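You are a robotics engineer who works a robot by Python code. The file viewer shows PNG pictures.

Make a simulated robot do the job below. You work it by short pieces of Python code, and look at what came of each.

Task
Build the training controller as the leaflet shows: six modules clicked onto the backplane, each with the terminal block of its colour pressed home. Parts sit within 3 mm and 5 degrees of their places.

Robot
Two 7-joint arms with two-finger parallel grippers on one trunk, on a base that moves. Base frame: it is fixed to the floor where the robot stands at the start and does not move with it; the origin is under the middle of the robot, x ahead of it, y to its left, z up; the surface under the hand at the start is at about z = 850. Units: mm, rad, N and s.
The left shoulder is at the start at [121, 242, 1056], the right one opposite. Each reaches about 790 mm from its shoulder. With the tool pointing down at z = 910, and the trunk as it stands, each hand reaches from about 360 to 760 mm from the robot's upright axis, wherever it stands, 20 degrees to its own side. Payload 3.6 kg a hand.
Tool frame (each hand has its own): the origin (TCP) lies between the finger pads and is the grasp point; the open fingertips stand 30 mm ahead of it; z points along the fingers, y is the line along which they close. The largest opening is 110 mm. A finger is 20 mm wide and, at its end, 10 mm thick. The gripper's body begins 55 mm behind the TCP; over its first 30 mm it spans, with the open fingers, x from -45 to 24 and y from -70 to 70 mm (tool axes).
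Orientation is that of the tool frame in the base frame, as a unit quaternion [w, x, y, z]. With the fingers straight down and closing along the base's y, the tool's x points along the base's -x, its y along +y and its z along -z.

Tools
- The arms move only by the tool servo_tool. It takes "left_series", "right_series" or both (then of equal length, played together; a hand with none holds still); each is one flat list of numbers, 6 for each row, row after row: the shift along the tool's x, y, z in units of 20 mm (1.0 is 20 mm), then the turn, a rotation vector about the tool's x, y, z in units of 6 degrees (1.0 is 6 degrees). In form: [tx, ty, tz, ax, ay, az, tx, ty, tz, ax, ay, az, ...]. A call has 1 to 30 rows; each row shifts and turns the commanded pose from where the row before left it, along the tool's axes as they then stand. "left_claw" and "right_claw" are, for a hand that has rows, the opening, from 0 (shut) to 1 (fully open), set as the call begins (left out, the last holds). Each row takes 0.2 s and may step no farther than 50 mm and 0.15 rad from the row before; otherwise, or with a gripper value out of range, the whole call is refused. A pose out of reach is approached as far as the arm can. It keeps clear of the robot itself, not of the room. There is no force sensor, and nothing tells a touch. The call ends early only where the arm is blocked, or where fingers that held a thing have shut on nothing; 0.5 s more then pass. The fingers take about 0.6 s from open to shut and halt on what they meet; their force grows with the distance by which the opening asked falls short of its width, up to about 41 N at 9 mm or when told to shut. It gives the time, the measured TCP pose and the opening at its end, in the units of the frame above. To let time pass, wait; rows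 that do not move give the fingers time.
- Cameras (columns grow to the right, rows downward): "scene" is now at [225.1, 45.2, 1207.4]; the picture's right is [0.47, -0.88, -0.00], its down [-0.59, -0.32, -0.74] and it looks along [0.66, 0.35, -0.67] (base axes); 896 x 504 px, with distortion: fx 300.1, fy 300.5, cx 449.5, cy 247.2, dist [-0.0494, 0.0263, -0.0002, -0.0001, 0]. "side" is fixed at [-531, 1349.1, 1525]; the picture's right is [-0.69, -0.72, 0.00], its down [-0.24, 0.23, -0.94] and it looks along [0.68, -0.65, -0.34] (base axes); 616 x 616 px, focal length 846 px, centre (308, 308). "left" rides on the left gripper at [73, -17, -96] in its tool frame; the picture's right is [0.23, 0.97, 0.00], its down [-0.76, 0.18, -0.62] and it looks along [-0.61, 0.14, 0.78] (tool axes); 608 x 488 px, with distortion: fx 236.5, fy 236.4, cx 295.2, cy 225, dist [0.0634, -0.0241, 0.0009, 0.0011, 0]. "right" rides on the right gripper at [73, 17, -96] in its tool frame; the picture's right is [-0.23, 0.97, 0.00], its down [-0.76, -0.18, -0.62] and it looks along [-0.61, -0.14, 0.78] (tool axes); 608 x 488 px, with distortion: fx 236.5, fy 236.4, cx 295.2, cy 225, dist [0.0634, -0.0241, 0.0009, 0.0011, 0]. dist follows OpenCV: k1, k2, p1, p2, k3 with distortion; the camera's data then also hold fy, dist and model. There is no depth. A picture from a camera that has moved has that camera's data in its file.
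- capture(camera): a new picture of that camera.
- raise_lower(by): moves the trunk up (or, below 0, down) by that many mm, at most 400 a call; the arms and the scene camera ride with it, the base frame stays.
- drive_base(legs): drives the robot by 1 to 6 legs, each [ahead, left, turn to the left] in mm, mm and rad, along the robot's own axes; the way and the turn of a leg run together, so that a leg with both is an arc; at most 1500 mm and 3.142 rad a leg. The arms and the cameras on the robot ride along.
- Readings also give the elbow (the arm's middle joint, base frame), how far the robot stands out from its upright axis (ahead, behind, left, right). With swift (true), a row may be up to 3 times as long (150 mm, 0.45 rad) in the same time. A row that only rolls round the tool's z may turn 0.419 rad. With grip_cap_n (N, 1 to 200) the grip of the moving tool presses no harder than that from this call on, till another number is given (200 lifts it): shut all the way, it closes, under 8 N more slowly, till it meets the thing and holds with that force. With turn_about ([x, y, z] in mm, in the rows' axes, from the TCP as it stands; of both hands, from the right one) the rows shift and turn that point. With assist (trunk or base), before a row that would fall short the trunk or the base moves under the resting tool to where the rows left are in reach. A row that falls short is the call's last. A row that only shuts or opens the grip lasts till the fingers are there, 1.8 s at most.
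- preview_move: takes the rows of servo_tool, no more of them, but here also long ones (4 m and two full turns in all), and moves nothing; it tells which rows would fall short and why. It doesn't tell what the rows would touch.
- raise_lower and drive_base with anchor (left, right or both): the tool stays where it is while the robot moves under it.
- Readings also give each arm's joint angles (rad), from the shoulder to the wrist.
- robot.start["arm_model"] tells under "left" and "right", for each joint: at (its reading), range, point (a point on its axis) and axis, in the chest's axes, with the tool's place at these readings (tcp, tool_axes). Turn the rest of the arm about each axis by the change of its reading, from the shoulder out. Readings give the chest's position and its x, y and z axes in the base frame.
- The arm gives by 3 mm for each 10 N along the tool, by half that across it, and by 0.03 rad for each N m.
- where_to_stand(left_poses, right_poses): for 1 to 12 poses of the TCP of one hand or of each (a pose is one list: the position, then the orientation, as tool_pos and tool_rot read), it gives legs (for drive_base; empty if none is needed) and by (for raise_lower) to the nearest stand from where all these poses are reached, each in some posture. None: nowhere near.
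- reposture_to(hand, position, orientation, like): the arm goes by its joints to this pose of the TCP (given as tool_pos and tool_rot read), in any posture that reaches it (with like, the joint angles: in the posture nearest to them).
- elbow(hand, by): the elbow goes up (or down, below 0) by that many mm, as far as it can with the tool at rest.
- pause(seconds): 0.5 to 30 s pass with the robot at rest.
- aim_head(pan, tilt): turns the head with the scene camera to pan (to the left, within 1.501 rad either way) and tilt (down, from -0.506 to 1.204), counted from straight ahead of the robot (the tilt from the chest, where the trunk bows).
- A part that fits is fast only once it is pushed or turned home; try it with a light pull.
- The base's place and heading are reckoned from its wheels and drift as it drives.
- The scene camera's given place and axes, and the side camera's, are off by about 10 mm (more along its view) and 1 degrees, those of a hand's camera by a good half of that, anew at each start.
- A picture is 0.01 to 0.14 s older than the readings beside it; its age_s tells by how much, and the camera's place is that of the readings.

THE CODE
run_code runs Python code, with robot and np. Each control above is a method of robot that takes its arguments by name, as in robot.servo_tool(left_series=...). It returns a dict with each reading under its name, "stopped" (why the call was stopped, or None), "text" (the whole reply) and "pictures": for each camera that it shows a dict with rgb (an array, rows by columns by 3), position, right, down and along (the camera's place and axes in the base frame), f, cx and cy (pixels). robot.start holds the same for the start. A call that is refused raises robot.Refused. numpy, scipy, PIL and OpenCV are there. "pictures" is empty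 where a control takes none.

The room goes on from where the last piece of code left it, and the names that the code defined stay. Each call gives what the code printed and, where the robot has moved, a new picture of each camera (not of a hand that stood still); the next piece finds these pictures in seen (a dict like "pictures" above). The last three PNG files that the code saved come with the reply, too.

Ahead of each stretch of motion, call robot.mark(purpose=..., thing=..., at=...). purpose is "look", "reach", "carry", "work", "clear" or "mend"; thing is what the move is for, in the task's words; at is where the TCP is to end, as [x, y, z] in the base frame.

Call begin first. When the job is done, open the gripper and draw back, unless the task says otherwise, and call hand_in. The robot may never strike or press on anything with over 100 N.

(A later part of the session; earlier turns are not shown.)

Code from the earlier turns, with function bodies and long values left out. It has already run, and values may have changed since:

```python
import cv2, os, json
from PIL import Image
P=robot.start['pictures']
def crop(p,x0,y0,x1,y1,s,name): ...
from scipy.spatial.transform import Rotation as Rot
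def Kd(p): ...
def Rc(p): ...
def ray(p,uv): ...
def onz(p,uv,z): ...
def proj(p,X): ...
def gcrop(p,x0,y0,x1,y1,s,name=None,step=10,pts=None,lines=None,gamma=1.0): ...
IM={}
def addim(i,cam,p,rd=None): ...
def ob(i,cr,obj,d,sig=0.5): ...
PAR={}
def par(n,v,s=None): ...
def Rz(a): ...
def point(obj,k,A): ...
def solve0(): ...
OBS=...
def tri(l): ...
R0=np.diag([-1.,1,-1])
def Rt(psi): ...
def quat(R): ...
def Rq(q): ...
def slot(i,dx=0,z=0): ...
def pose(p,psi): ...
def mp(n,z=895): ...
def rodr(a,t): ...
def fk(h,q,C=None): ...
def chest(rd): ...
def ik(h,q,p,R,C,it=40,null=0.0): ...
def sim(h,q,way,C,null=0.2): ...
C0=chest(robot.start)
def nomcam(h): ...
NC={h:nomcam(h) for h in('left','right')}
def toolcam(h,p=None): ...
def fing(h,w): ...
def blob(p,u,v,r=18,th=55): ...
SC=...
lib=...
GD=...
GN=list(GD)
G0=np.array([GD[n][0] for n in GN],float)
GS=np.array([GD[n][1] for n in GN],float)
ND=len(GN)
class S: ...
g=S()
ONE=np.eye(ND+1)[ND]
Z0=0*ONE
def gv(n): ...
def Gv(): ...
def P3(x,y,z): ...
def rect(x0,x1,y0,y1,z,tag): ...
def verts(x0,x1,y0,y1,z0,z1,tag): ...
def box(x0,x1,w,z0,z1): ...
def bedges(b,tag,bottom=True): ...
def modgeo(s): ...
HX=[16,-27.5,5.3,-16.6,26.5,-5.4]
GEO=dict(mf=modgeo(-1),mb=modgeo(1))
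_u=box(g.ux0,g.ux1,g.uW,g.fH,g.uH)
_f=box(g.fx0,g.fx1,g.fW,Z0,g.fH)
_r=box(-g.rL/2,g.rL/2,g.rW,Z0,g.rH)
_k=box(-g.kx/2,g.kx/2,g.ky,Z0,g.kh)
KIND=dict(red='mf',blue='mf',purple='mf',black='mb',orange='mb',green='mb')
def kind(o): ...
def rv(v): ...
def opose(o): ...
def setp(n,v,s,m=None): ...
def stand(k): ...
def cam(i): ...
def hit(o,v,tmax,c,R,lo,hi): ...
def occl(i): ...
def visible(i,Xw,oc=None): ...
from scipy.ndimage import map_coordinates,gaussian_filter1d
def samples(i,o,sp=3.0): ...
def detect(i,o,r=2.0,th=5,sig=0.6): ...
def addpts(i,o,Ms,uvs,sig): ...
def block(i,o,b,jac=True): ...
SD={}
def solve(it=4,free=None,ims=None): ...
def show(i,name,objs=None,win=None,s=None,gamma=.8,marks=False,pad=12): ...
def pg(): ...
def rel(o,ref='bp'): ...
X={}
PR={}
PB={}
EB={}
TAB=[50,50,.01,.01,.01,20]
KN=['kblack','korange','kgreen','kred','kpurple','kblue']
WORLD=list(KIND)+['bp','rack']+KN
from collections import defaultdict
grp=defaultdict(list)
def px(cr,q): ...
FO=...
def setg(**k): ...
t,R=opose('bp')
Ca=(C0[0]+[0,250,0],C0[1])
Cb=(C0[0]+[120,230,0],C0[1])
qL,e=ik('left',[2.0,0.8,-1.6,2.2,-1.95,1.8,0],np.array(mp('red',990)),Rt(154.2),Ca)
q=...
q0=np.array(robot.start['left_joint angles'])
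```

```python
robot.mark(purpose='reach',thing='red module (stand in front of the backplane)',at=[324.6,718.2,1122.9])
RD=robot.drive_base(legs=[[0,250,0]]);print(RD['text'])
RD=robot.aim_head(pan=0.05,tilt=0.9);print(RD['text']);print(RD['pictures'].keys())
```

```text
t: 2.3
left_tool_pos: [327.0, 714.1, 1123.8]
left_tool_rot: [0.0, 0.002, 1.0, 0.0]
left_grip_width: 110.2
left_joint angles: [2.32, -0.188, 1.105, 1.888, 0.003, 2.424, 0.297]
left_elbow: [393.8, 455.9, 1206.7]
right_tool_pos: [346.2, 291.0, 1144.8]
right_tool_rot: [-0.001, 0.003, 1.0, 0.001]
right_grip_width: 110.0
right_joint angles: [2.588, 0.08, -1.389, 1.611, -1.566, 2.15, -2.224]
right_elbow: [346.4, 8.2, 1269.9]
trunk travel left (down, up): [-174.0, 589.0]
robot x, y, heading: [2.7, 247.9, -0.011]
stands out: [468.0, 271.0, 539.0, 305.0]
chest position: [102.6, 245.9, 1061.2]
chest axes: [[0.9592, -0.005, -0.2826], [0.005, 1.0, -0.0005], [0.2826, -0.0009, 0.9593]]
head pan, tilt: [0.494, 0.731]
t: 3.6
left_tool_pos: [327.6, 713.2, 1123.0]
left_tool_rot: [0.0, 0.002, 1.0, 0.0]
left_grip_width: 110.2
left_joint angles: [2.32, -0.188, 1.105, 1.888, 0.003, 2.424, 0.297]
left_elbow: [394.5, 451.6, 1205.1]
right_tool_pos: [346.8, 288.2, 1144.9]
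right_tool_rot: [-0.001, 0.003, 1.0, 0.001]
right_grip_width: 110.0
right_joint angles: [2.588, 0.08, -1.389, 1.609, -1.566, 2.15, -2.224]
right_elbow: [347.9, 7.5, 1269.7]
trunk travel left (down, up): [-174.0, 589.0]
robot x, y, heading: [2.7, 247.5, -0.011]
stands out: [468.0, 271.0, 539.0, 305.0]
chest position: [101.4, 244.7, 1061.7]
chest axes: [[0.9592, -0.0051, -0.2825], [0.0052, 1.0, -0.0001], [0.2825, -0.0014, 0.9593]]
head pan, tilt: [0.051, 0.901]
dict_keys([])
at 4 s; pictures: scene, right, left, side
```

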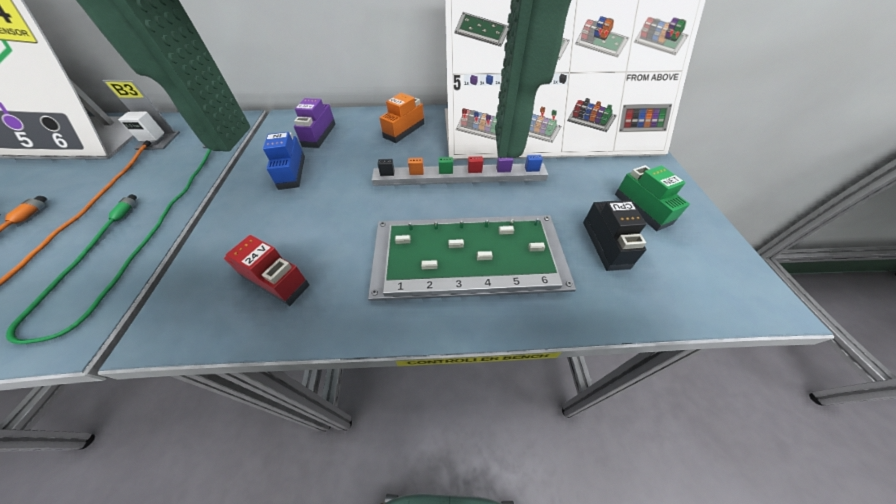

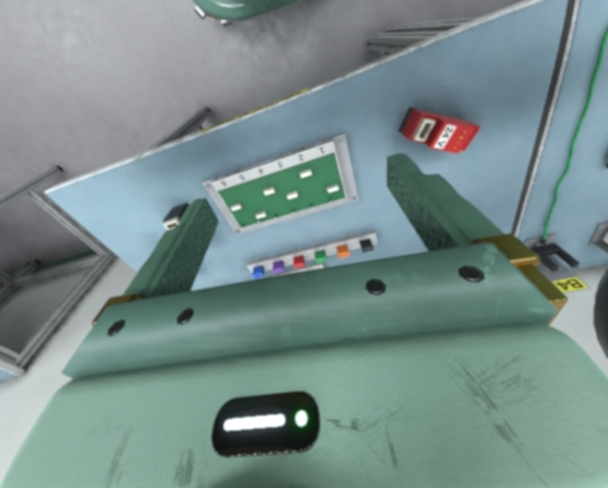

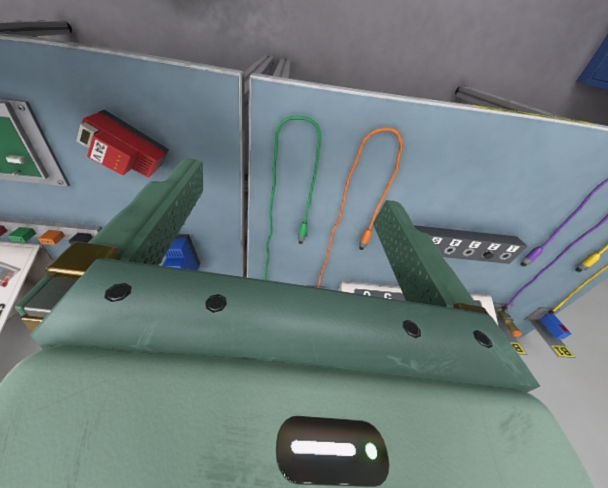

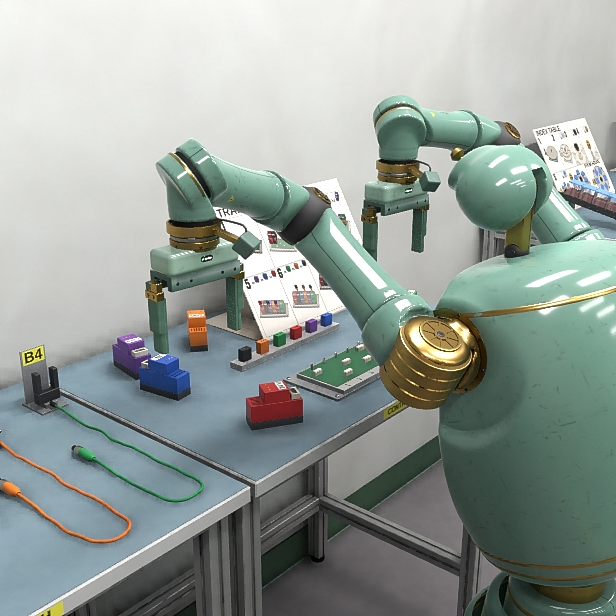

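```python
CUR=1;setp('st1',[0,0,0],1e-3);setp('st0',[0,0,0],[5,5,.5]);NI=0
def snap(cams,objs=None):
    global NI;NI+=1;out=[]
    for k in cams:
        p=robot.capture(camera=k)['pictures'][k];i=k+str(NI);addim(i,k,p,RD)
        IM[i].update(objs=list(objs or WORLD),rst=CUR,st=None if k=='side' else CUR,e=None if k=='side' else 'e_'+i)
        if k!='side': setp('e_'+i,np.zeros(6),[.7,.7,.7,.1,.1,.1])
        out.append(i)
    return out
def fit(ids,rs=(4,2.5,1.5),extra=(),full=True):
    for r_ in rs:
        for i in ids:
            for o in IM[i]['objs']: detect(i,o,r_)
        solve(3,free=['e_'+i for i in ids]+list(extra),ims=ids)
    if full:
        solve(2)
        for i in ids:
            for o in IM[i]['objs']: detect(i,o,1.3)
        print('med',solve(3))
def pr(*ns):
    for n in ns: print(n,X[n],SD.get(n))
ids=snap(['scene','left','right']);fit(ids)
pr(*[n for n in X if n!='G']);pg()
for i in ids: print(IM[i]['position'])
show('scene1','a.png',['bp','black','green','red','blue','purple','orange','rack']+KN)
crop(IM['scene1'],445,0,705,185,5,'b.png')
gcrop(IM['scene1'],365,205,585,305,6,'c.png')
```

```text
med 0.21135853777808655
cam_scene [ 3.68 -0.67 10.82 -0.29  0.16  0.21] [0.86 0.8  0.89 0.08 0.09 0.09]
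cam_side [-5.05  5.72 14.76 -0.13  0.57  0.14] [2.11 1.36 2.62 0.04 0.08 0.04]
cam_left [-0.43 -1.73 -0.49 -0.04  0.1   0.2 ] [0.21 0.34 0.63 0.09 0.08 0.07]
cam_right [ 0.09  1.75 -1.88  0.32  0.01  0.72] [0.21 0.34 0.63 0.09 0.08 0.07]
red [432.4  486.36   0.     0.     0.    64.15] [0.66 0.57 0.01 0.01 0.01 0.14]
blue [658.93 548.6   -0.     0.    -0.   193.66] [1.01 0.72 0.01 0.01 0.01 0.25]
purple [781.5  537.13   0.     0.     0.    -5.27] [1.24 0.84 0.01 0.01 0.01 0.34]
black [513.3   30.86   0.     0.    -0.   187.3 ] [0.92 1.03 0.01 0.01 0.01 0.19]
orange [802.47 363.98   0.    -0.    -0.   -34.5 ] [1.28 0.88 0.01 0.01 0.01 0.38]
green [590.07 -51.16  -0.    -0.    -0.    26.17] [1.08 1.19 0.01 0.01 0.01 0.23]
bp [486.53 229.98  -0.    -0.    -0.     5.15] [0.76 0.75 0.01 0.01 0.01 0.09]
rack [655.51 245.42   0.    -0.     0.     5.12] [1.15 0.88 0.01 0.01 0.01 0.12]
kblack [644.81 369.93  12.02   0.    -0.     6.36] [1.05 0.76 0.4  0.01 0.01 2.06]
korange [649.22 320.06  12.19   0.    -0.     5.53] [1.07 0.79 0.4  0.01 0.01 1.66]
kgreen [653.34 270.26  12.16   0.    -0.     4.87] [1.09 0.85 0.4  0.01 0.01 1.63]
kred [657.65 220.85  12.03  -0.    -0.     4.49] [1.15 0.9  0.42 0.01 0.01 1.98]
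kpurple [662.8  170.78  11.72   0.    -0.     6.65] [1.17 1.   0.42 0.01 0.01 2.3 ]
kblue [667.   120.96  11.85   0.    -0.     6.05] [1.2  1.02 0.42 0.01 0.01 2.15]
st0 [-0.36 -3.75 -0.02] [0.8  0.91 0.08]
e_scene0 [-0.18 -0.34 -0.54  0.03 -0.02  0.01] [0.6  0.6  0.53 0.07 0.07 0.08]
e_right0 [ 0.72  0.35 -0.87 -0.02  0.11 -0.07] [0.56 0.6  0.51 0.07 0.08 0.08]
e_left0 [-0.54 -0.08  0.05  0.02 -0.05 -0.01] [0.57 0.59 0.51 0.07 0.08 0.08]
st1 [0. 0. 0.] [0. 0. 0.]
e_scene1 [ 0.44  0.2   0.44 -0.02  0.04 -0.01] [0.59 0.61 0.53 0.07 0.07 0.08]
e_left1 [-0.73 -0.03  0.32 -0.07  0.06  0.01] [0.57 0.61 0.58 0.07 0.08 0.08]
e_right1 [ 0.3   0.69  0.72  0.07 -0.09  0.03] [0.54 0.6  0.5  0.07 0.08 0.08]
{'zt': 847.22, 'L': 89.4, 'W': 34.79, 'H1': 43.33, 'H2': 65.55, 'Ln': 43.13, 'Wn': 34.51, 'hb': 13.07, 'lx0': -18.02, 'lx1': -3.52, 'lw': 31.05, 'sx': 33.8, 'sox': 15.65, 'soy': 27.35, 'sh': 53.0, 'six': 7.8, 'siy': 19.86, 'pL': 91.77, 'pW': 217.63, 'pH': 15.35, 'ux0': -64.26, 'ux1': 48.0, 'uW': 222.0, 'uH': 14.89, 'fx0': -66.03, 'fx1': 65.42, 'fW': 263.24, 'fH': 5.23, 'cx0': -57.69, 'cx1': 57.79, 'cy': 123.89, 'cz': 6.45, 'rL': 32.55, 'rW': 300.4, 'rH': 13.02, 'kx': 13.82, 'ky': 23.17, 'kh': 25.07, 'fw': 9.39, 'fz': 29.93, 'fy': 55.11, 'gx': 23.35, 'gz': -63.38, 'gy1': 24.67, 'gy2': 44.9}
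[ 226.5  249.6 1192.2]
[ 256.   696.8 1218.8]
[ 272.9  304.4 1239.9]
a.png scene1 crop (213, 81, 2)
at 4 s; pictures: a.png, b.png, c.png
```

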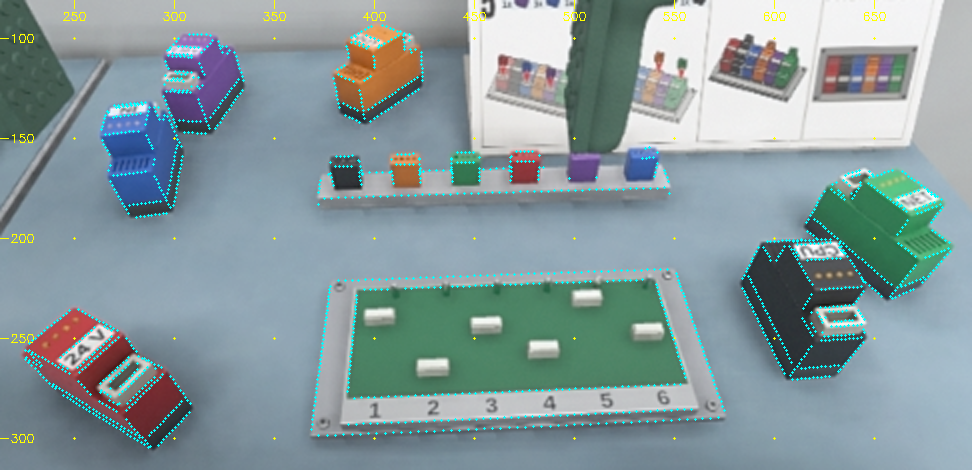

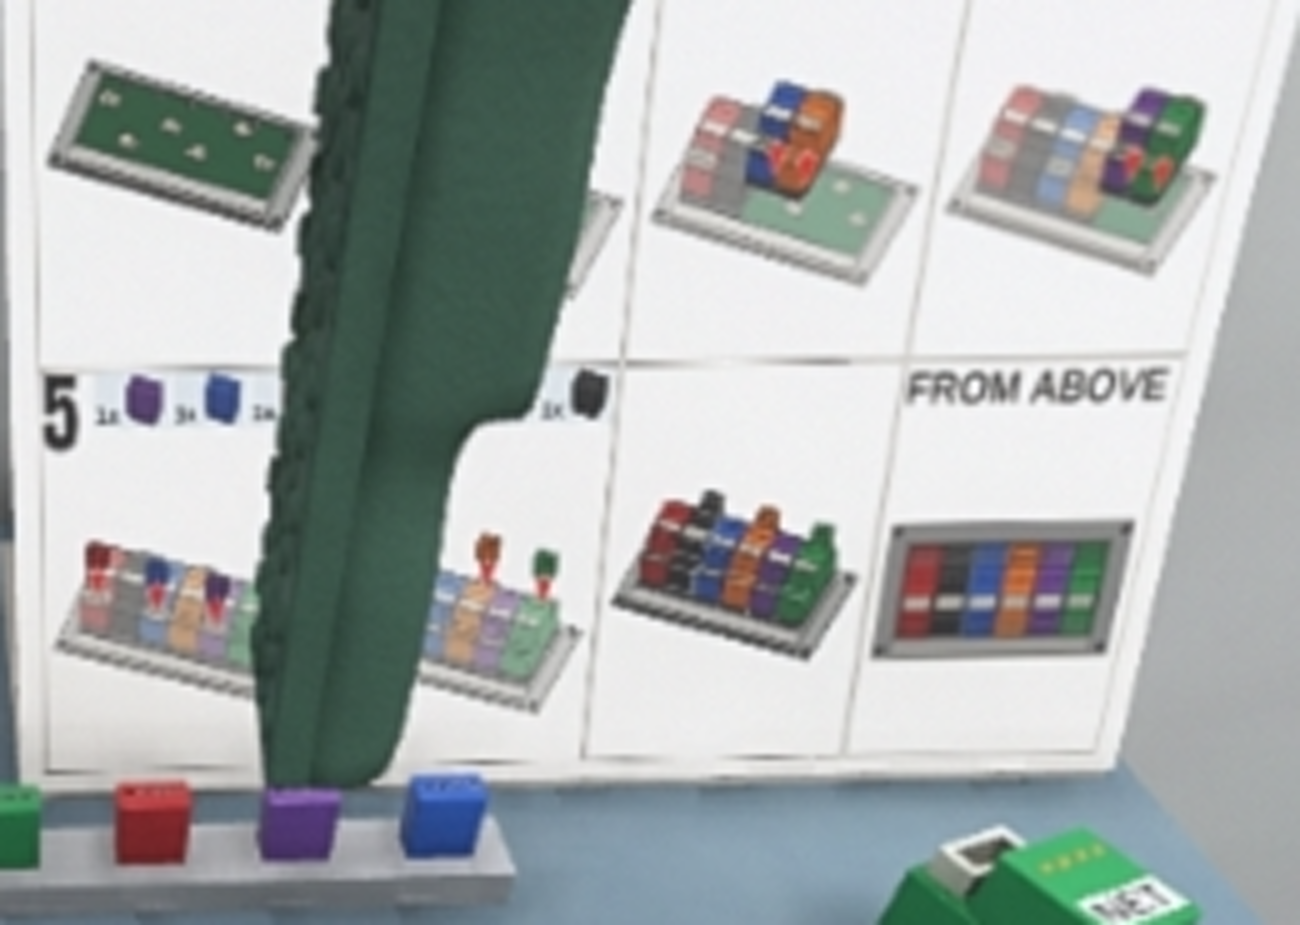

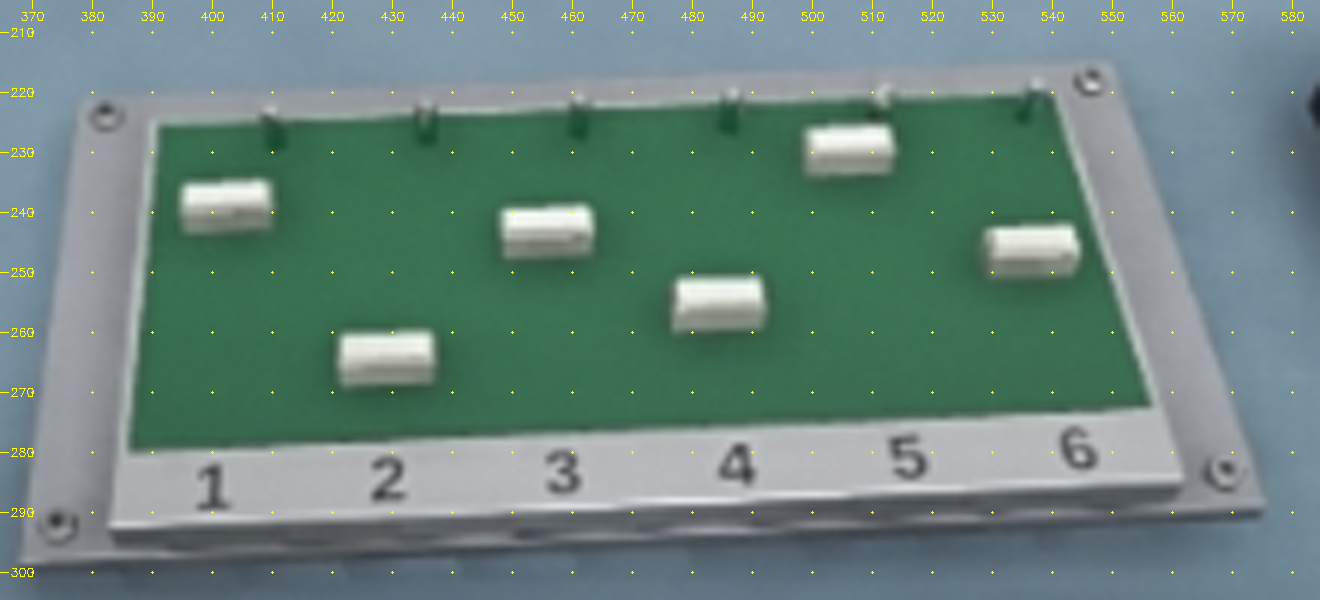

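```python
lib2=r'''
CMD={}
def meas(h): return np.array(RD[h+'_tool_pos'],float),Rq(RD[h+'_tool_rot'])
def psi_of(R): Q=R@R0.T;return np.degrees(np.arctan2(Q[1,0]-Q[0,1],Q[0,0]+Q[1,1]))
def near(a,c): return (a-c+180)%360-180+c
def tilt_of(R,psi): return np.degrees(Rot.from_matrix(R@Rt(psi).T).as_rotvec())[:2]
def Rv(v): return rv([v[4],v[5],0])@Rt(v[3])
def mvec(h,c=None):
    p,R=meas(h);a=near(psi_of(R),CMD[h][3] if c is None else c);return np.r_[p,a,tilt_of(R,a)]
def sync(h,c=0): CMD[h]=mvec(h,c)
def curve(h,way,rad=35):
    W=[CMD[h].copy()]+[np.r_[w,np.zeros(6-len(w))].astype(float) for w in way];C=[W[0]]
    for a,b,c in zip(W[:-2],W[1:-1],W[2:]):
        la=np.linalg.norm((a-b)[:3]);lc=np.linalg.norm((c-b)[:3])
        p=b+(a-b)*min(rad/max(la,1e-6),.45);q=b+(c-b)*min(rad/max(lc,1e-6),.45)
        C+=[(1-s)**2*p+2*s*(1-s)*b+s*s*q for s in np.linspace(0,1,12)]
    return np.array(C+[W[-1]])
def plan(h,way,v=36,w=9.,n=None,rad=35):
    C=curve(h,way,rad);d=np.diff(C,axis=0)
    s=np.r_[0,np.cumsum(np.maximum(np.maximum(np.linalg.norm(d[:,:3],axis=1)/v,np.linalg.norm(d[:,3:],axis=1)/min(w,8.3)),1e-9))]
    def prof(n):
        k=np.arange(n)+.5;return np.minimum(np.minimum((k+.3)/1.8,(n-k+.1)/2.4),1)
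    m=1
    while prof(m).sum()<s[-1]: m+=1
    m=max(m,n or 0);u=np.cumsum(prof(m));u=u/u[-1]*s[-1]
    return np.stack([np.interp(u,s,C[:,j]) for j in range(6)],1)
def rows(v0,V):
    out=[]
    for v in V:
        R=Rv(v0);out+=list(R.T@(v[:3]-v0[:3])/20)+list(np.degrees(Rot.from_matrix(R.T@Rv(v)).as_rotvec())/6);v0=v
    return [float(round(x,5)) for x in out]
def report(h): print(h,'t',RD['t'],'meas',mvec(h),'meas-cmd',mvec(h)-CMD[h],'w',RD[h+'_grip_width'],'q',np.array(RD[h+'_joint angles']),'chest',RD['chest position'])
def go(left=None,right=None,lc=None,rc=None,v=36,w=9.,n=None,rad=35,cap=None,dry=False):
    global RD
    hs={h:a for h,a in(('left',left),('right',right)) if a is not None}
    m=max(len(plan(h,a,v,w,n,rad)) for h,a in hs.items());V={h:plan(h,a,v,w,m,rad) for h,a in hs.items()}
    nc=(m+29)//30
    for ch in np.array_split(np.arange(m),nc):
        kw={h+'_series':rows(CMD[h],V[h][ch]) for h in hs}
        pv=robot.preview_move(**kw)['text']
        if dry: print(m,'rows',pv);return
        if not pv.startswith('every row is in reach'): raise RuntimeError(pv)
        if lc is not None: kw['left_claw']=lc/110
        if rc is not None: kw['right_claw']=rc/110
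        if cap is not None: kw['grip_cap_n']=cap
        RD=robot.servo_tool(**kw)
        for h in hs: CMD[h]=V[h][ch[-1]].copy()
        if RD['stopped']: print(RD['text']);raise RuntimeError(RD['stopped'])
    for h in hs: report(h)
def wp(o,l=(0,0,0),dpsi=90,c=0):
    t,R=opose(o);return np.r_[t+R@np.array(l,float),near(X[o][5]+dpsi,c)]
def up(v,dz): v=np.array(v,float).copy();v[2]+=dz;return v
def atz(v,z): v=np.array(v,float).copy();v[2]=z;return v
'''
open('lib2.py','w').write(lib2);exec(lib2)
sync('left');sync('right')
CMD['right'][:3]=[346.2,289.3,1144.5]
T=wp('black',(0,0,125),90,-90);print(T)
robot.mark(purpose='reach',thing='black module',at=list(map(float,T[:3])))
go(right=[T])
print(RD['text'],RD['pictures'].keys())
go(left=[wp('red',(0,0,125),90,150)],dry=True)
```

```text
[513.3   30.86 972.22 -82.7 ]
right t 7.1 meas [511.6   29.9  971.2  -82.78  -0.08  -0.09] meas-cmd [-1.7  -0.96 -1.02 -0.08 -0.08 -0.09] w 110.0 q [ 2.25  0.81 -1.74  1.86 -1.92  1.97 -1.31] chest [101.5, 244.5, 1061.7]
t: 7.1
left_tool_pos: [327.7, 713.1, 1123.0]
left_tool_rot: [-0.001, 0.002, 1.0, 0.0]
left_grip_width: 110.2
left_joint angles: [2.32, -0.188, 1.105, 1.888, 0.003, 2.424, 0.297]
left_elbow: [394.5, 451.6, 1205.1]
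right_tool_pos: [511.6, 29.9, 971.2]
right_tool_rot: [0.001, 0.661, 0.75, 0.0]
right_grip_width: 110.0
right_joint angles: [2.255, 0.805, -1.74, 1.859, -1.922, 1.969, -1.312]
right_elbow: [337.5, -200.7, 1145.1]
right joints allow a turn about the tool's z of: [4.887, -1.745]
trunk travel left (down, up): [-174.0, 589.0]
robot x, y, heading: [2.7, 247.5, -0.011]
stands out: [583.0, 271.0, 539.0, 515.0]
chest position: [101.5, 244.5, 1061.7]
chest axes: [[0.9592, -0.005, -0.2826], [0.0052, 1.0, 0.0], [0.2826, -0.0015, 0.9592]]
head pan, tilt: [0.051, 0.901] dict_keys([])
21 rows left hand would fall short: row 9, 10, 11, 12, 13, 14, 15, 16, 17, 18, 19, 20 (row 9: joint 2, 6 at its end (1 is at the shoulder); short by 16.0 mm and 0.14 rad; another posture of the arm reaches the last pose; with assist the robot looks for a place from which the rows are in reach)
at 7 s; pictures: scene, right, side
```

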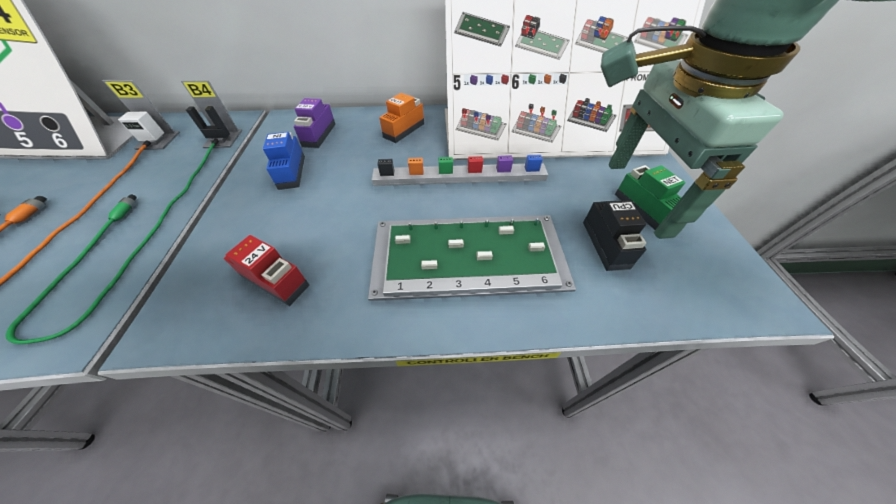

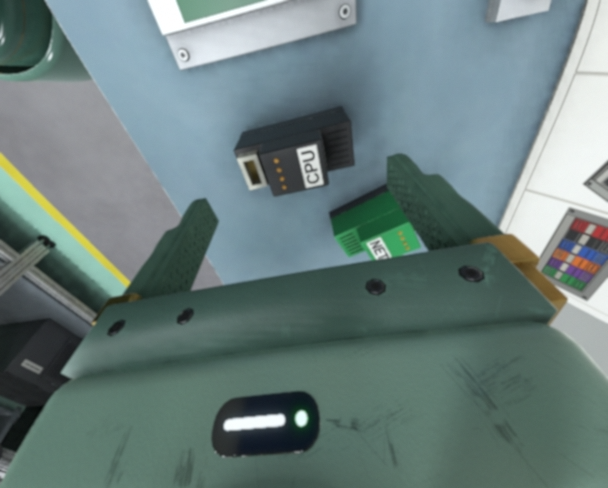

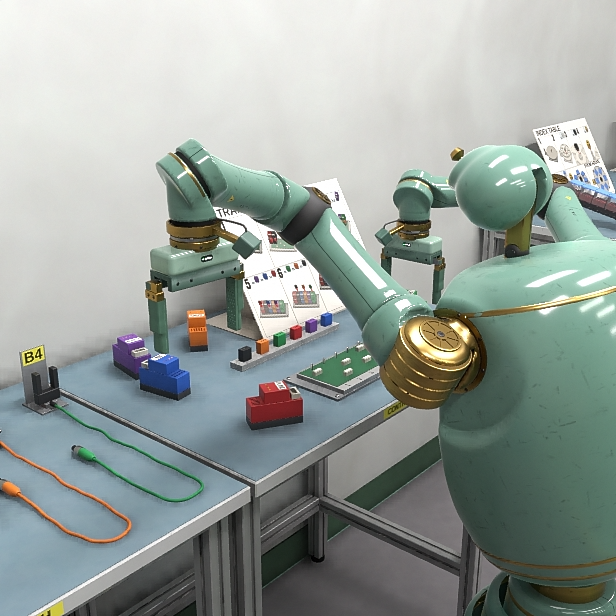

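```python
ids=snap(['scene','right']);fit(ids);pr(*['e_'+i for i in ids],'cam_right','black','red','bp')
T=wp('red',(0,0,170),90,150)
qL,e=ik('left',qL,T[:3],Rt(T[3]),chest(RD));print(T,qL,e)
robot.mark(purpose='reach',thing='red module',at=list(map(float,T[:3])))
RD=robot.reposture_to(hand='left',position=list(map(float,T[:3])),orientation=list(map(float,quat(Rt(T[3])))),like=list(map(float,qL)))
print(RD['text']);CMD['left']=np.r_[T,0,0];report('left')
```

```text
med 0.20508746190860244
e_scene2 [ 0.25  0.09  0.27 -0.01  0.02 -0.01] [0.46 0.5  0.44 0.06 0.06 0.06]
e_right2 [-0.11  0.56 -0.17 -0.11 -0.05 -0.05] [0.56 0.56 0.43 0.08 0.09 0.07]
cam_right [ 0.08  1.48 -2.02  0.19  0.02  0.76] [0.2  0.33 0.61 0.08 0.07 0.06]
black [513.86  29.71   0.     0.    -0.   187.17] [0.58 0.66 0.01 0.01 0.01 0.13]
red [432.81 485.96   0.     0.     0.    64.13] [0.54 0.49 0.01 0.01 0.01 0.13]
bp [487.03 229.24   0.    -0.    -0.     5.15] [0.52 0.51 0.01 0.01 0.01 0.07]
[ 432.81  485.96 1016.81  154.13] [ 2.33  1.   -1.6   2.12 -1.92  2.18 -0.06] 1.8822391391638964e-10
t: 12.1
left_tool_pos: [433.5, 486.4, 1017.0]
left_tool_rot: [-0.001, 0.974, -0.224, -0.002]
left_grip_width: 110.2
left_joint angles: [2.321, 0.997, -1.578, 2.117, -1.927, 2.197, -0.063]
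left_elbow: [297.1, 733.2, 1140.5]
right_tool_pos: [511.7, 29.8, 971.5]
right_tool_rot: [0.001, 0.661, 0.75, 0.0]
right_grip_width: 110.0
right_joint angles: [2.258, 0.805, -1.74, 1.859, -1.92, 1.972, -1.314]
right_elbow: [337.5, -200.7, 1145.1]
trunk travel left (down, up): [-174.0, 589.0]
robot x, y, heading: [2.7, 247.5, -0.011]
stands out: [583.0, 271.0, 550.0, 515.0]
chest position: [102.2, 245.3, 1059.5]
chest axes: [[0.9588, -0.005, -0.2839], [0.0052, 1.0, 0.0], [0.2839, -0.0015, 0.9588]]
head pan, tilt: [0.051, 0.901]
left t 12.1 meas [ 433.5   486.4  1017.    154.1     0.16    0.2 ] meas-cmd [ 0.69  0.44  0.19 -0.03  0.16  0.2 ] w 110.2 q [ 2.32  1.   -1.58  2.12 -1.93  2.2  -0.06] chest [102.2, 245.3, 1059.5]
at 12 s; pictures: scene, left, side
```

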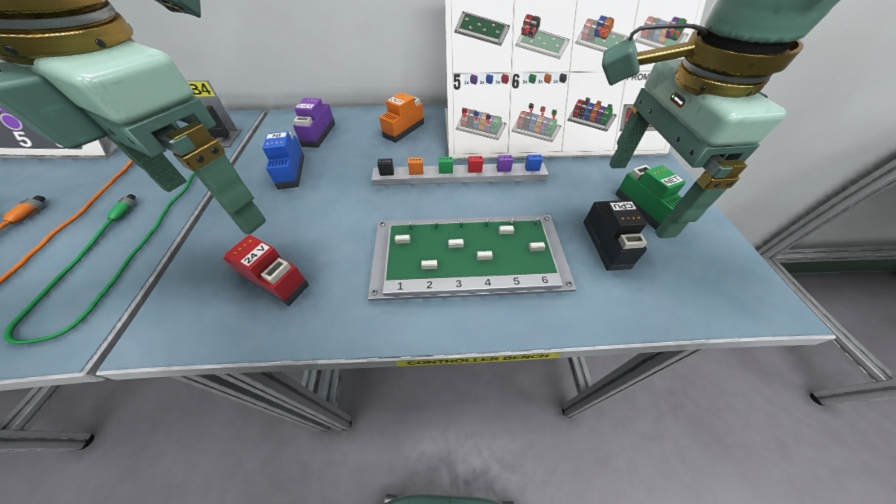

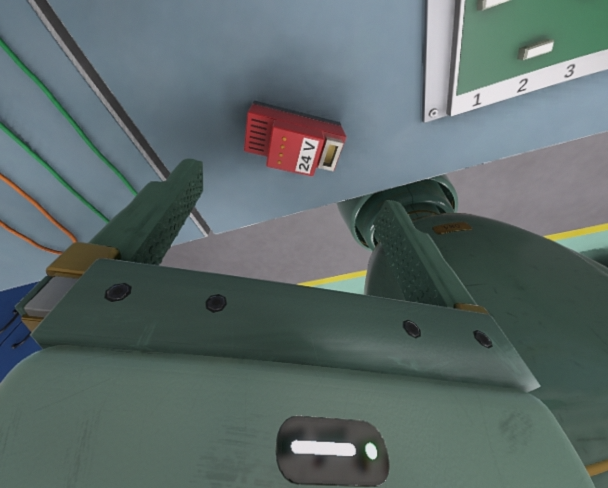

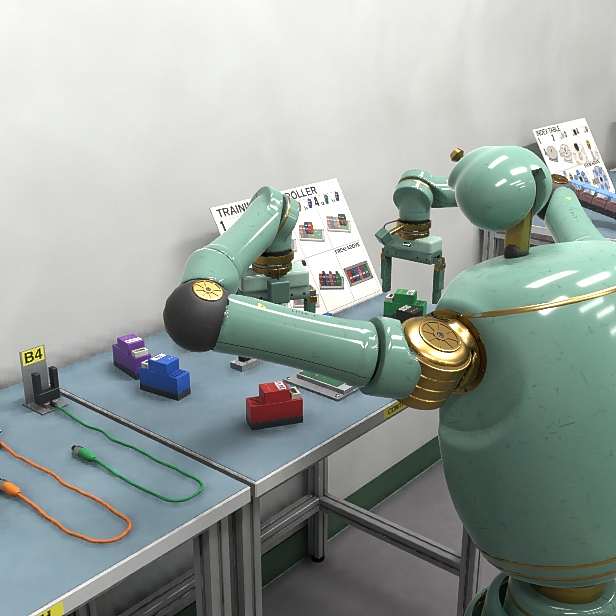

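```python
ids=snap(['scene','left']);fit(ids);pr(*['e_'+i for i in ids],'cam_left','red','bp')
GH=48
T=wp('red',(0,0,GH),90,150);print(T)
def mark(p,th,T): robot.mark(purpose=p,thing=th,at=[float(round(x,1)) for x in T[:3]])
mark('reach','red module',T)
go(left=[T],v=30)
ids=snap(['scene','left']);fit(ids);pr(*['e_'+i for i in ids],'cam_left','red');pg()
def intool(i,o):
    h=IM[i]['cam'];c=cam(i);tc=cam('T'+h);Q=Rc(tc)@Rc(c).T;t,R=opose(o)
    return Q@(t-c['position'])+tc['position'],Q@R
def toolpose(i):
    h=IM[i]['cam'];c=cam(i);tc=cam('T'+h);R=Rc(c)@Rc(tc).T;p=c['position']-R@tc['position'];a=near(psi_of(R),CMD[h][3]);return np.r_[p,a,tilt_of(R,a)]
print(intool(ids[1],'red'),toolpose(ids[1]))
show(ids[1],'a.png',['red'],pad=40)
```

```text
med 0.20949028068144637
e_scene3 [ 0.14  0.02  0.22  0.    0.02 -0.  ] [0.39 0.44 0.39 0.05 0.06 0.06]
e_left3 [ 1.41  0.   -0.12  0.02  0.08  0.12] [0.53 0.46 0.41 0.08 0.08 0.07]
cam_left [-0.57 -2.02 -1.25 -0.17  0.17  0.13] [0.19 0.32 0.56 0.07 0.07 0.06]
red [432.05 485.95   0.    -0.    -0.    64.07] [0.41 0.41 0.01 0.01 0.01 0.1 ]
bp [486.3  229.52  -0.    -0.    -0.     5.16] [0.44 0.45 0.01 0.01 0.01 0.07]
[432.05 485.95 895.56 154.07]
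left t 13.7 meas [430.   484.7  894.4  154.1    0.05   0.22] meas-cmd [-2.05 -1.25 -1.16  0.03  0.05  0.22] w 110.2 q [ 2.02  1.06 -1.64  2.26 -2.08  1.92  0.14] chest [102.2, 245.3, 1059.5]
med 0.20808266604064324
e_scene4 [ 0.03  0.12  0.08 -0.01  0.   -0.01] [0.36 0.43 0.41 0.05 0.06 0.05]
e_left4 [ 0.58 -0.48  0.01 -0.04 -0.01  0.12] [0.45 0.41 0.39 0.08 0.09 0.08]
cam_left [-0.64 -2.05 -1.47 -0.18  0.21  0.11] [0.18 0.32 0.54 0.07 0.07 0.06]
red [431.91 486.11   0.    -0.    -0.    64.08] [0.36 0.36 0.01 0.01 0.01 0.1 ]
{'zt': 847.76, 'L': 89.51, 'W': 34.92, 'H1': 43.47, 'H2': 65.73, 'Ln': 43.2, 'Wn': 34.53, 'hb': 13.27, 'lx0': -18.02, 'lx1': -3.62, 'lw': 30.83, 'sx': 33.9, 'sox': 15.5, 'soy': 27.35, 'sh': 53.13, 'six': 7.99, 'siy': 20.2, 'pL': 92.18, 'pW': 217.93, 'pH': 15.39, 'ux0': -64.07, 'ux1': 48.0, 'uW': 222.0, 'uH': 14.56, 'fx0': -66.24, 'fx1': 65.35, 'fW': 263.26, 'fH': 5.61, 'cx0': -57.81, 'cx1': 57.8, 'cy': 123.91, 'cz': 6.58, 'rL': 32.58, 'rW': 300.6, 'rH': 12.96, 'kx': 13.9, 'ky': 23.53, 'kh': 25.13, 'fw': 9.45, 'fz': 29.96, 'fy': 55.45, 'gx': 23.59, 'gz': -63.78, 'gy1': 24.92, 'gy2': 45.36}
(array([ 0.42, -2.71, 46.65]), array([[ 0., -1., -0.],
       [-1., -0.,  0.],
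       [-0.,  0., -1.]])) [430.48 483.86 894.42 154.21  -0.01   0.16]
a.png left4 crop (162, 100, 4)
at 14 s; pictures: scene, left, side, a.png
```

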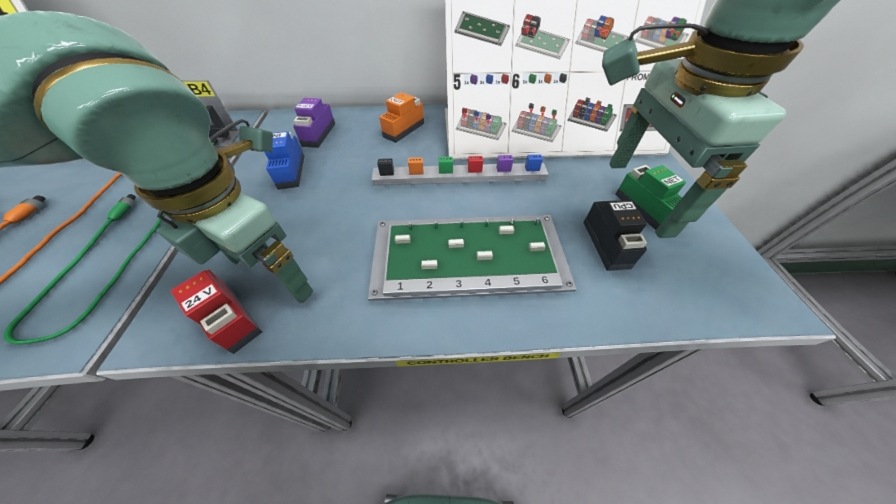

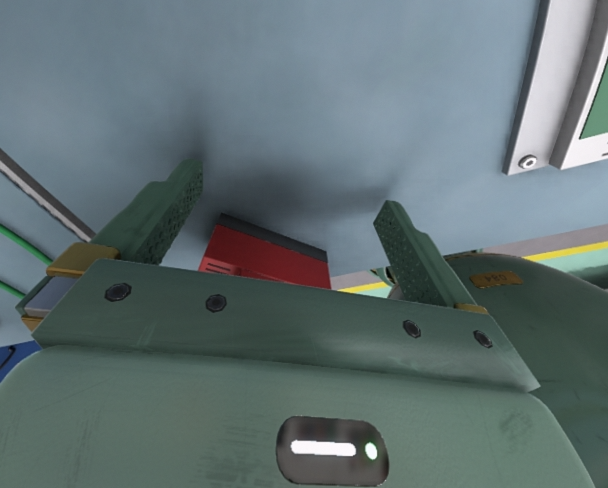

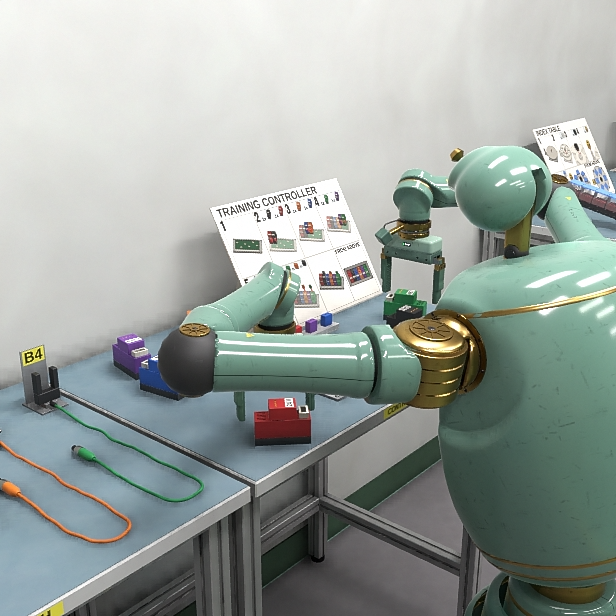

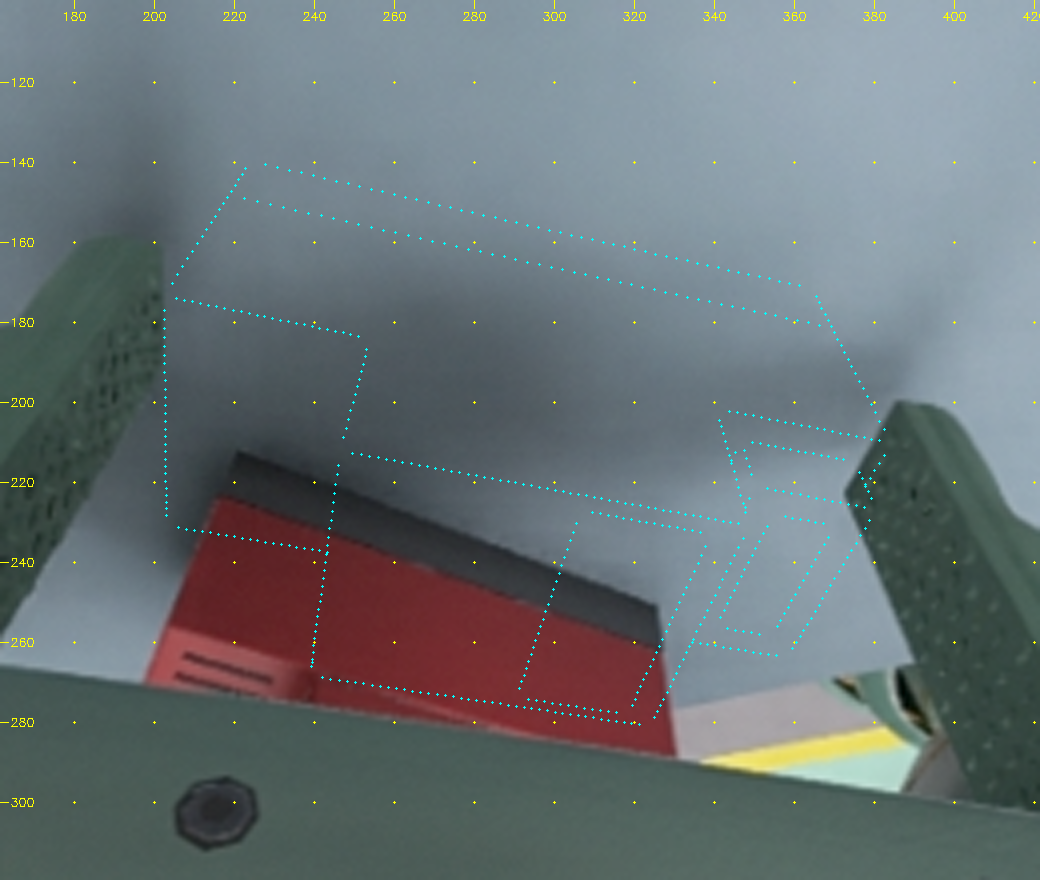

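```python
def replace(old,new,ids=()):
    WORLD[WORLD.index(old)]=new
    for i in ids:
        EB.pop((i,old),None);IM[i]['objs']=[new if o==old else o for o in IM[i]['objs']]
a=onz(cam('left4'),[(220.3,212),(326,251)],gv('zt'));print(a)
d=a[0]-a[1];th=np.degrees(np.arctan2(d[1],d[0]));c=a.mean(0)+Rz(th)@[0,17.5,0];print(np.linalg.norm(d),th,c)
setp('red@1',[c[0],c[1],0,0,0,th],TAB);replace('red','red@1',ids)
fit(ids,extra=['red@1']);pr('red','red@1',*['e_'+i for i in ids])
print(intool(ids[1],'red@1'),toolpose(ids[1]))
show(ids[0],'a.png',s=3);show(ids[1],'b.png',['red@1'],pad=40)
```

```text
[[418.68 542.84 847.76]
 [361.11 472.6  847.76]]
90.8183480380091 50.66315319021574 [376.36 518.81 847.76]
med 0.20848911237615034
red [431.89 486.09   0.    -0.    -0.    64.07] [0.36 0.36 0.01 0.01 0.01 0.1 ]
red@1 [376.93 518.66   0.     0.    -0.    50.75] [0.4  0.43 0.01 0.01 0.01 0.18]
e_scene4 [ 0.03  0.17  0.15 -0.01  0.01 -0.01] [0.36 0.42 0.38 0.05 0.05 0.05]
e_left4 [ 0.66 -0.43 -0.23 -0.1  -0.    0.1 ] [0.46 0.44 0.4  0.08 0.08 0.07]
(array([-63.34,  -8.11,  46.42]), array([[ 0.23, -0.97, -0.  ],
       [-0.97, -0.23,  0.  ],
       [-0.  ,  0.  , -1.  ]])) [430.56 483.84 894.17 154.19  -0.06   0.17]
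a.png scene4 crop (159, 80, 3)
b.png left4 crop (158, 173, 6)
at 14 s; pictures: a.png, b.png
```

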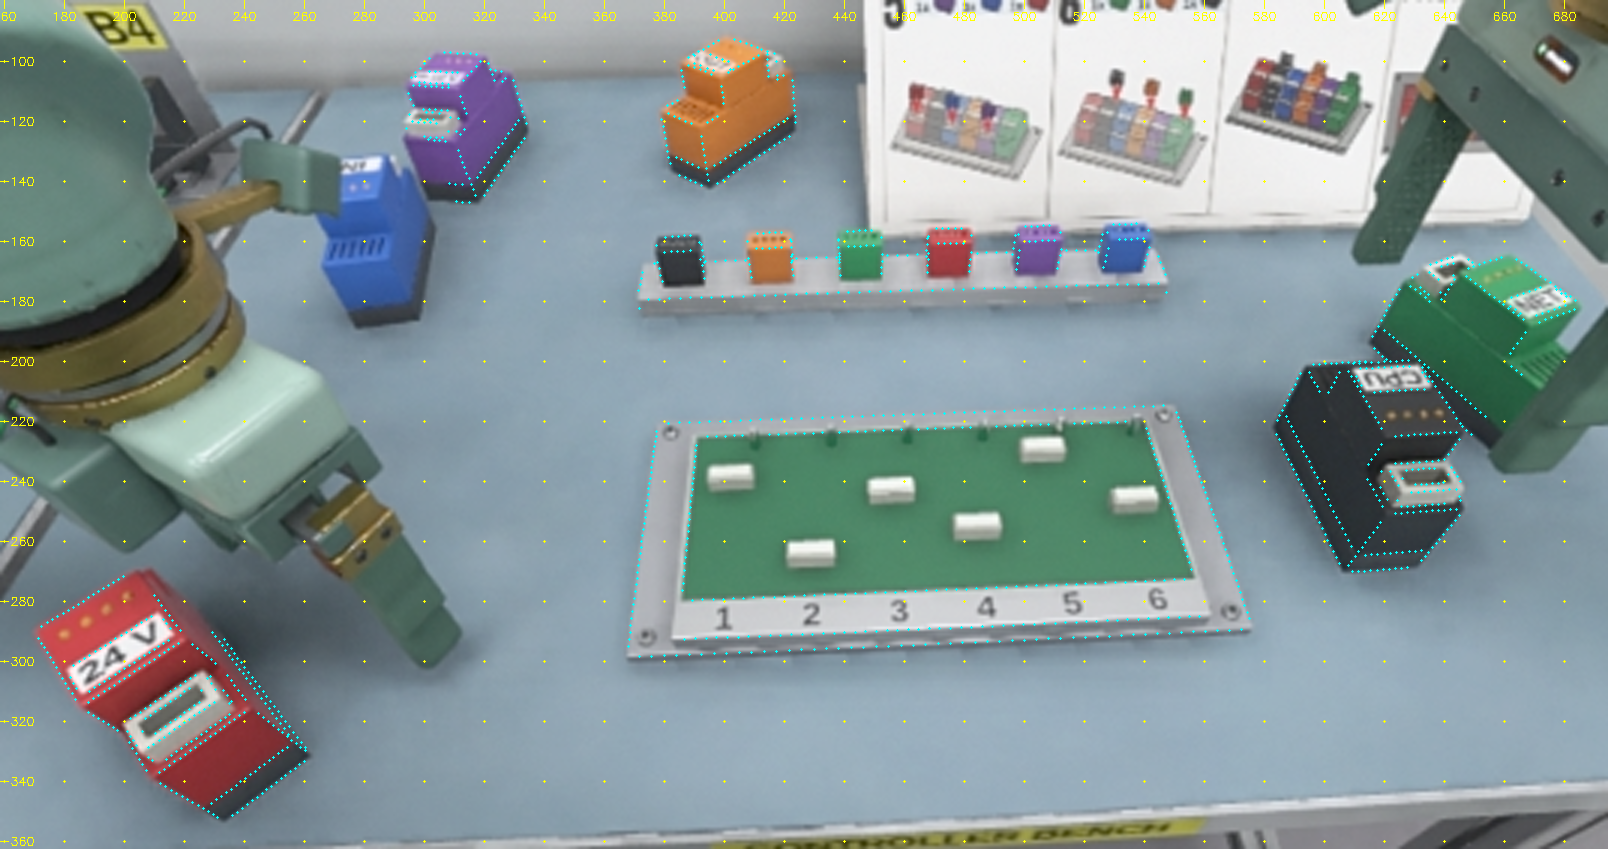

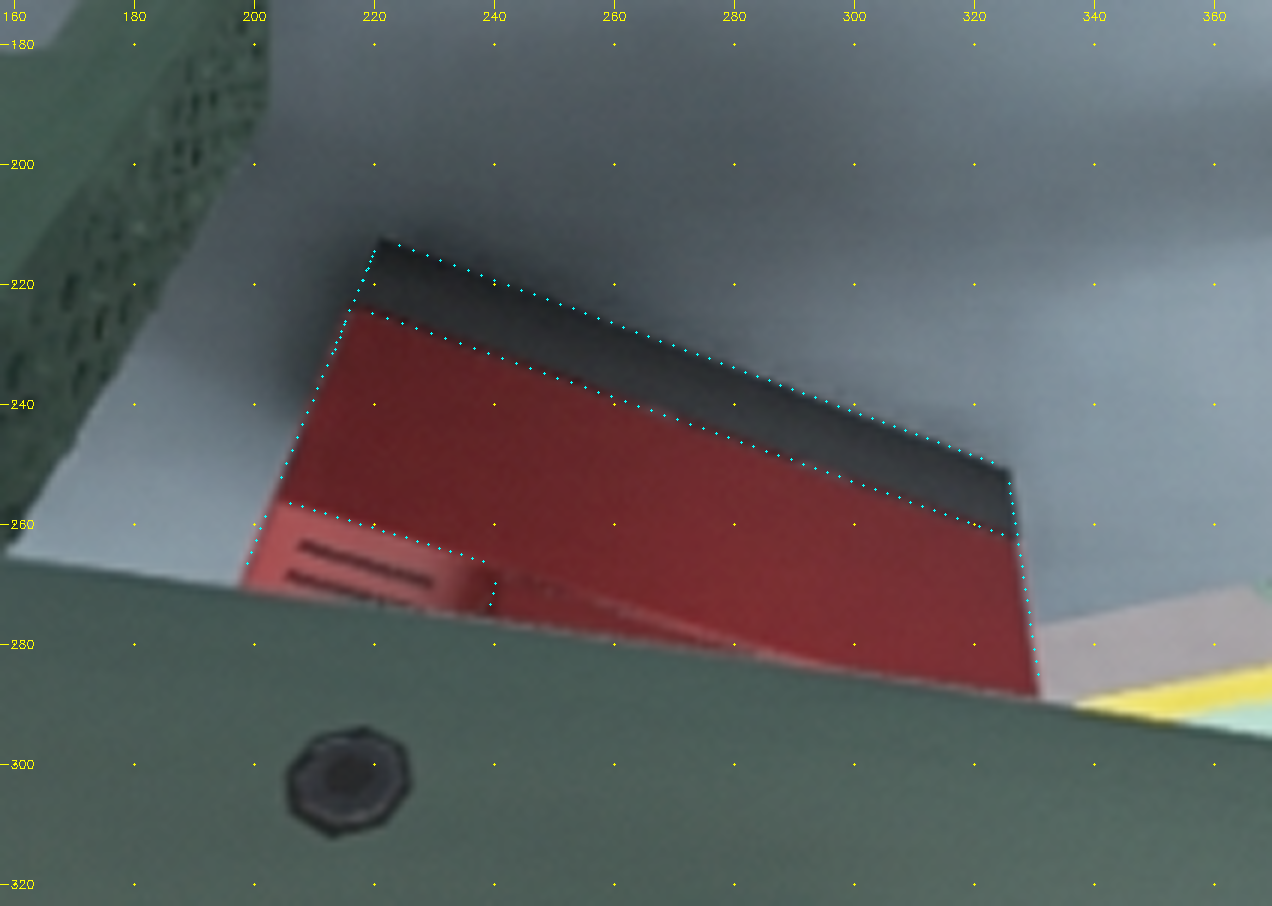

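```python
OFF={'left':np.array([-1.2,-1.5,-1.2,0.1]),'right':np.array([-1.7,-.6,-1,-.1])}  # true minus commanded
T=wp('red@1',(0,0,GH),90,150);A=wp('red@1',(0,-38,GH+3),90,150)
mark('mend','red module',T)
go(left=[A-OFF['left'],T-OFF['left']],v=12,w=4,rad=10)
ids=snap(['scene','left']);fit(ids,full=False);pr(*['e_'+i for i in ids])
print(intool(ids[1],'red@1'),toolpose(ids[1]))
show(ids[1],'a.png',['red@1'],pad=40)
```

```text
left t 15.6 meas [377.6  518.8  898.1  140.59  -0.08  -0.22] meas-cmd [-0.53 -1.36  1.04 -0.06 -0.08 -0.22] w 110.2 q [ 2.07  1.27 -1.66  2.45 -2.08  1.94 -0.13] chest [102.1, 245.3, 1059.5]
e_scene5 [ 0.06 -0.07  0.15 -0.    0.01 -0.  ] [0.16 0.29 0.23 0.03 0.03 0.02]
e_left5 [ 0.78 -1.43 -0.42  0.16 -0.02  0.15] [0.16 0.17 0.11 0.07 0.07 0.06]
(array([-0.91,  0.92, 49.01]), array([[-0., -1., -0.],
       [-1.,  0., -0.],
       [ 0.,  0., -1.]])) [378.18 518.74 896.87 140.72   0.07  -0.04]
a.png left5 crop (171, 102, 4)
at 16 s; pictures: scene, left, side, a.png
```

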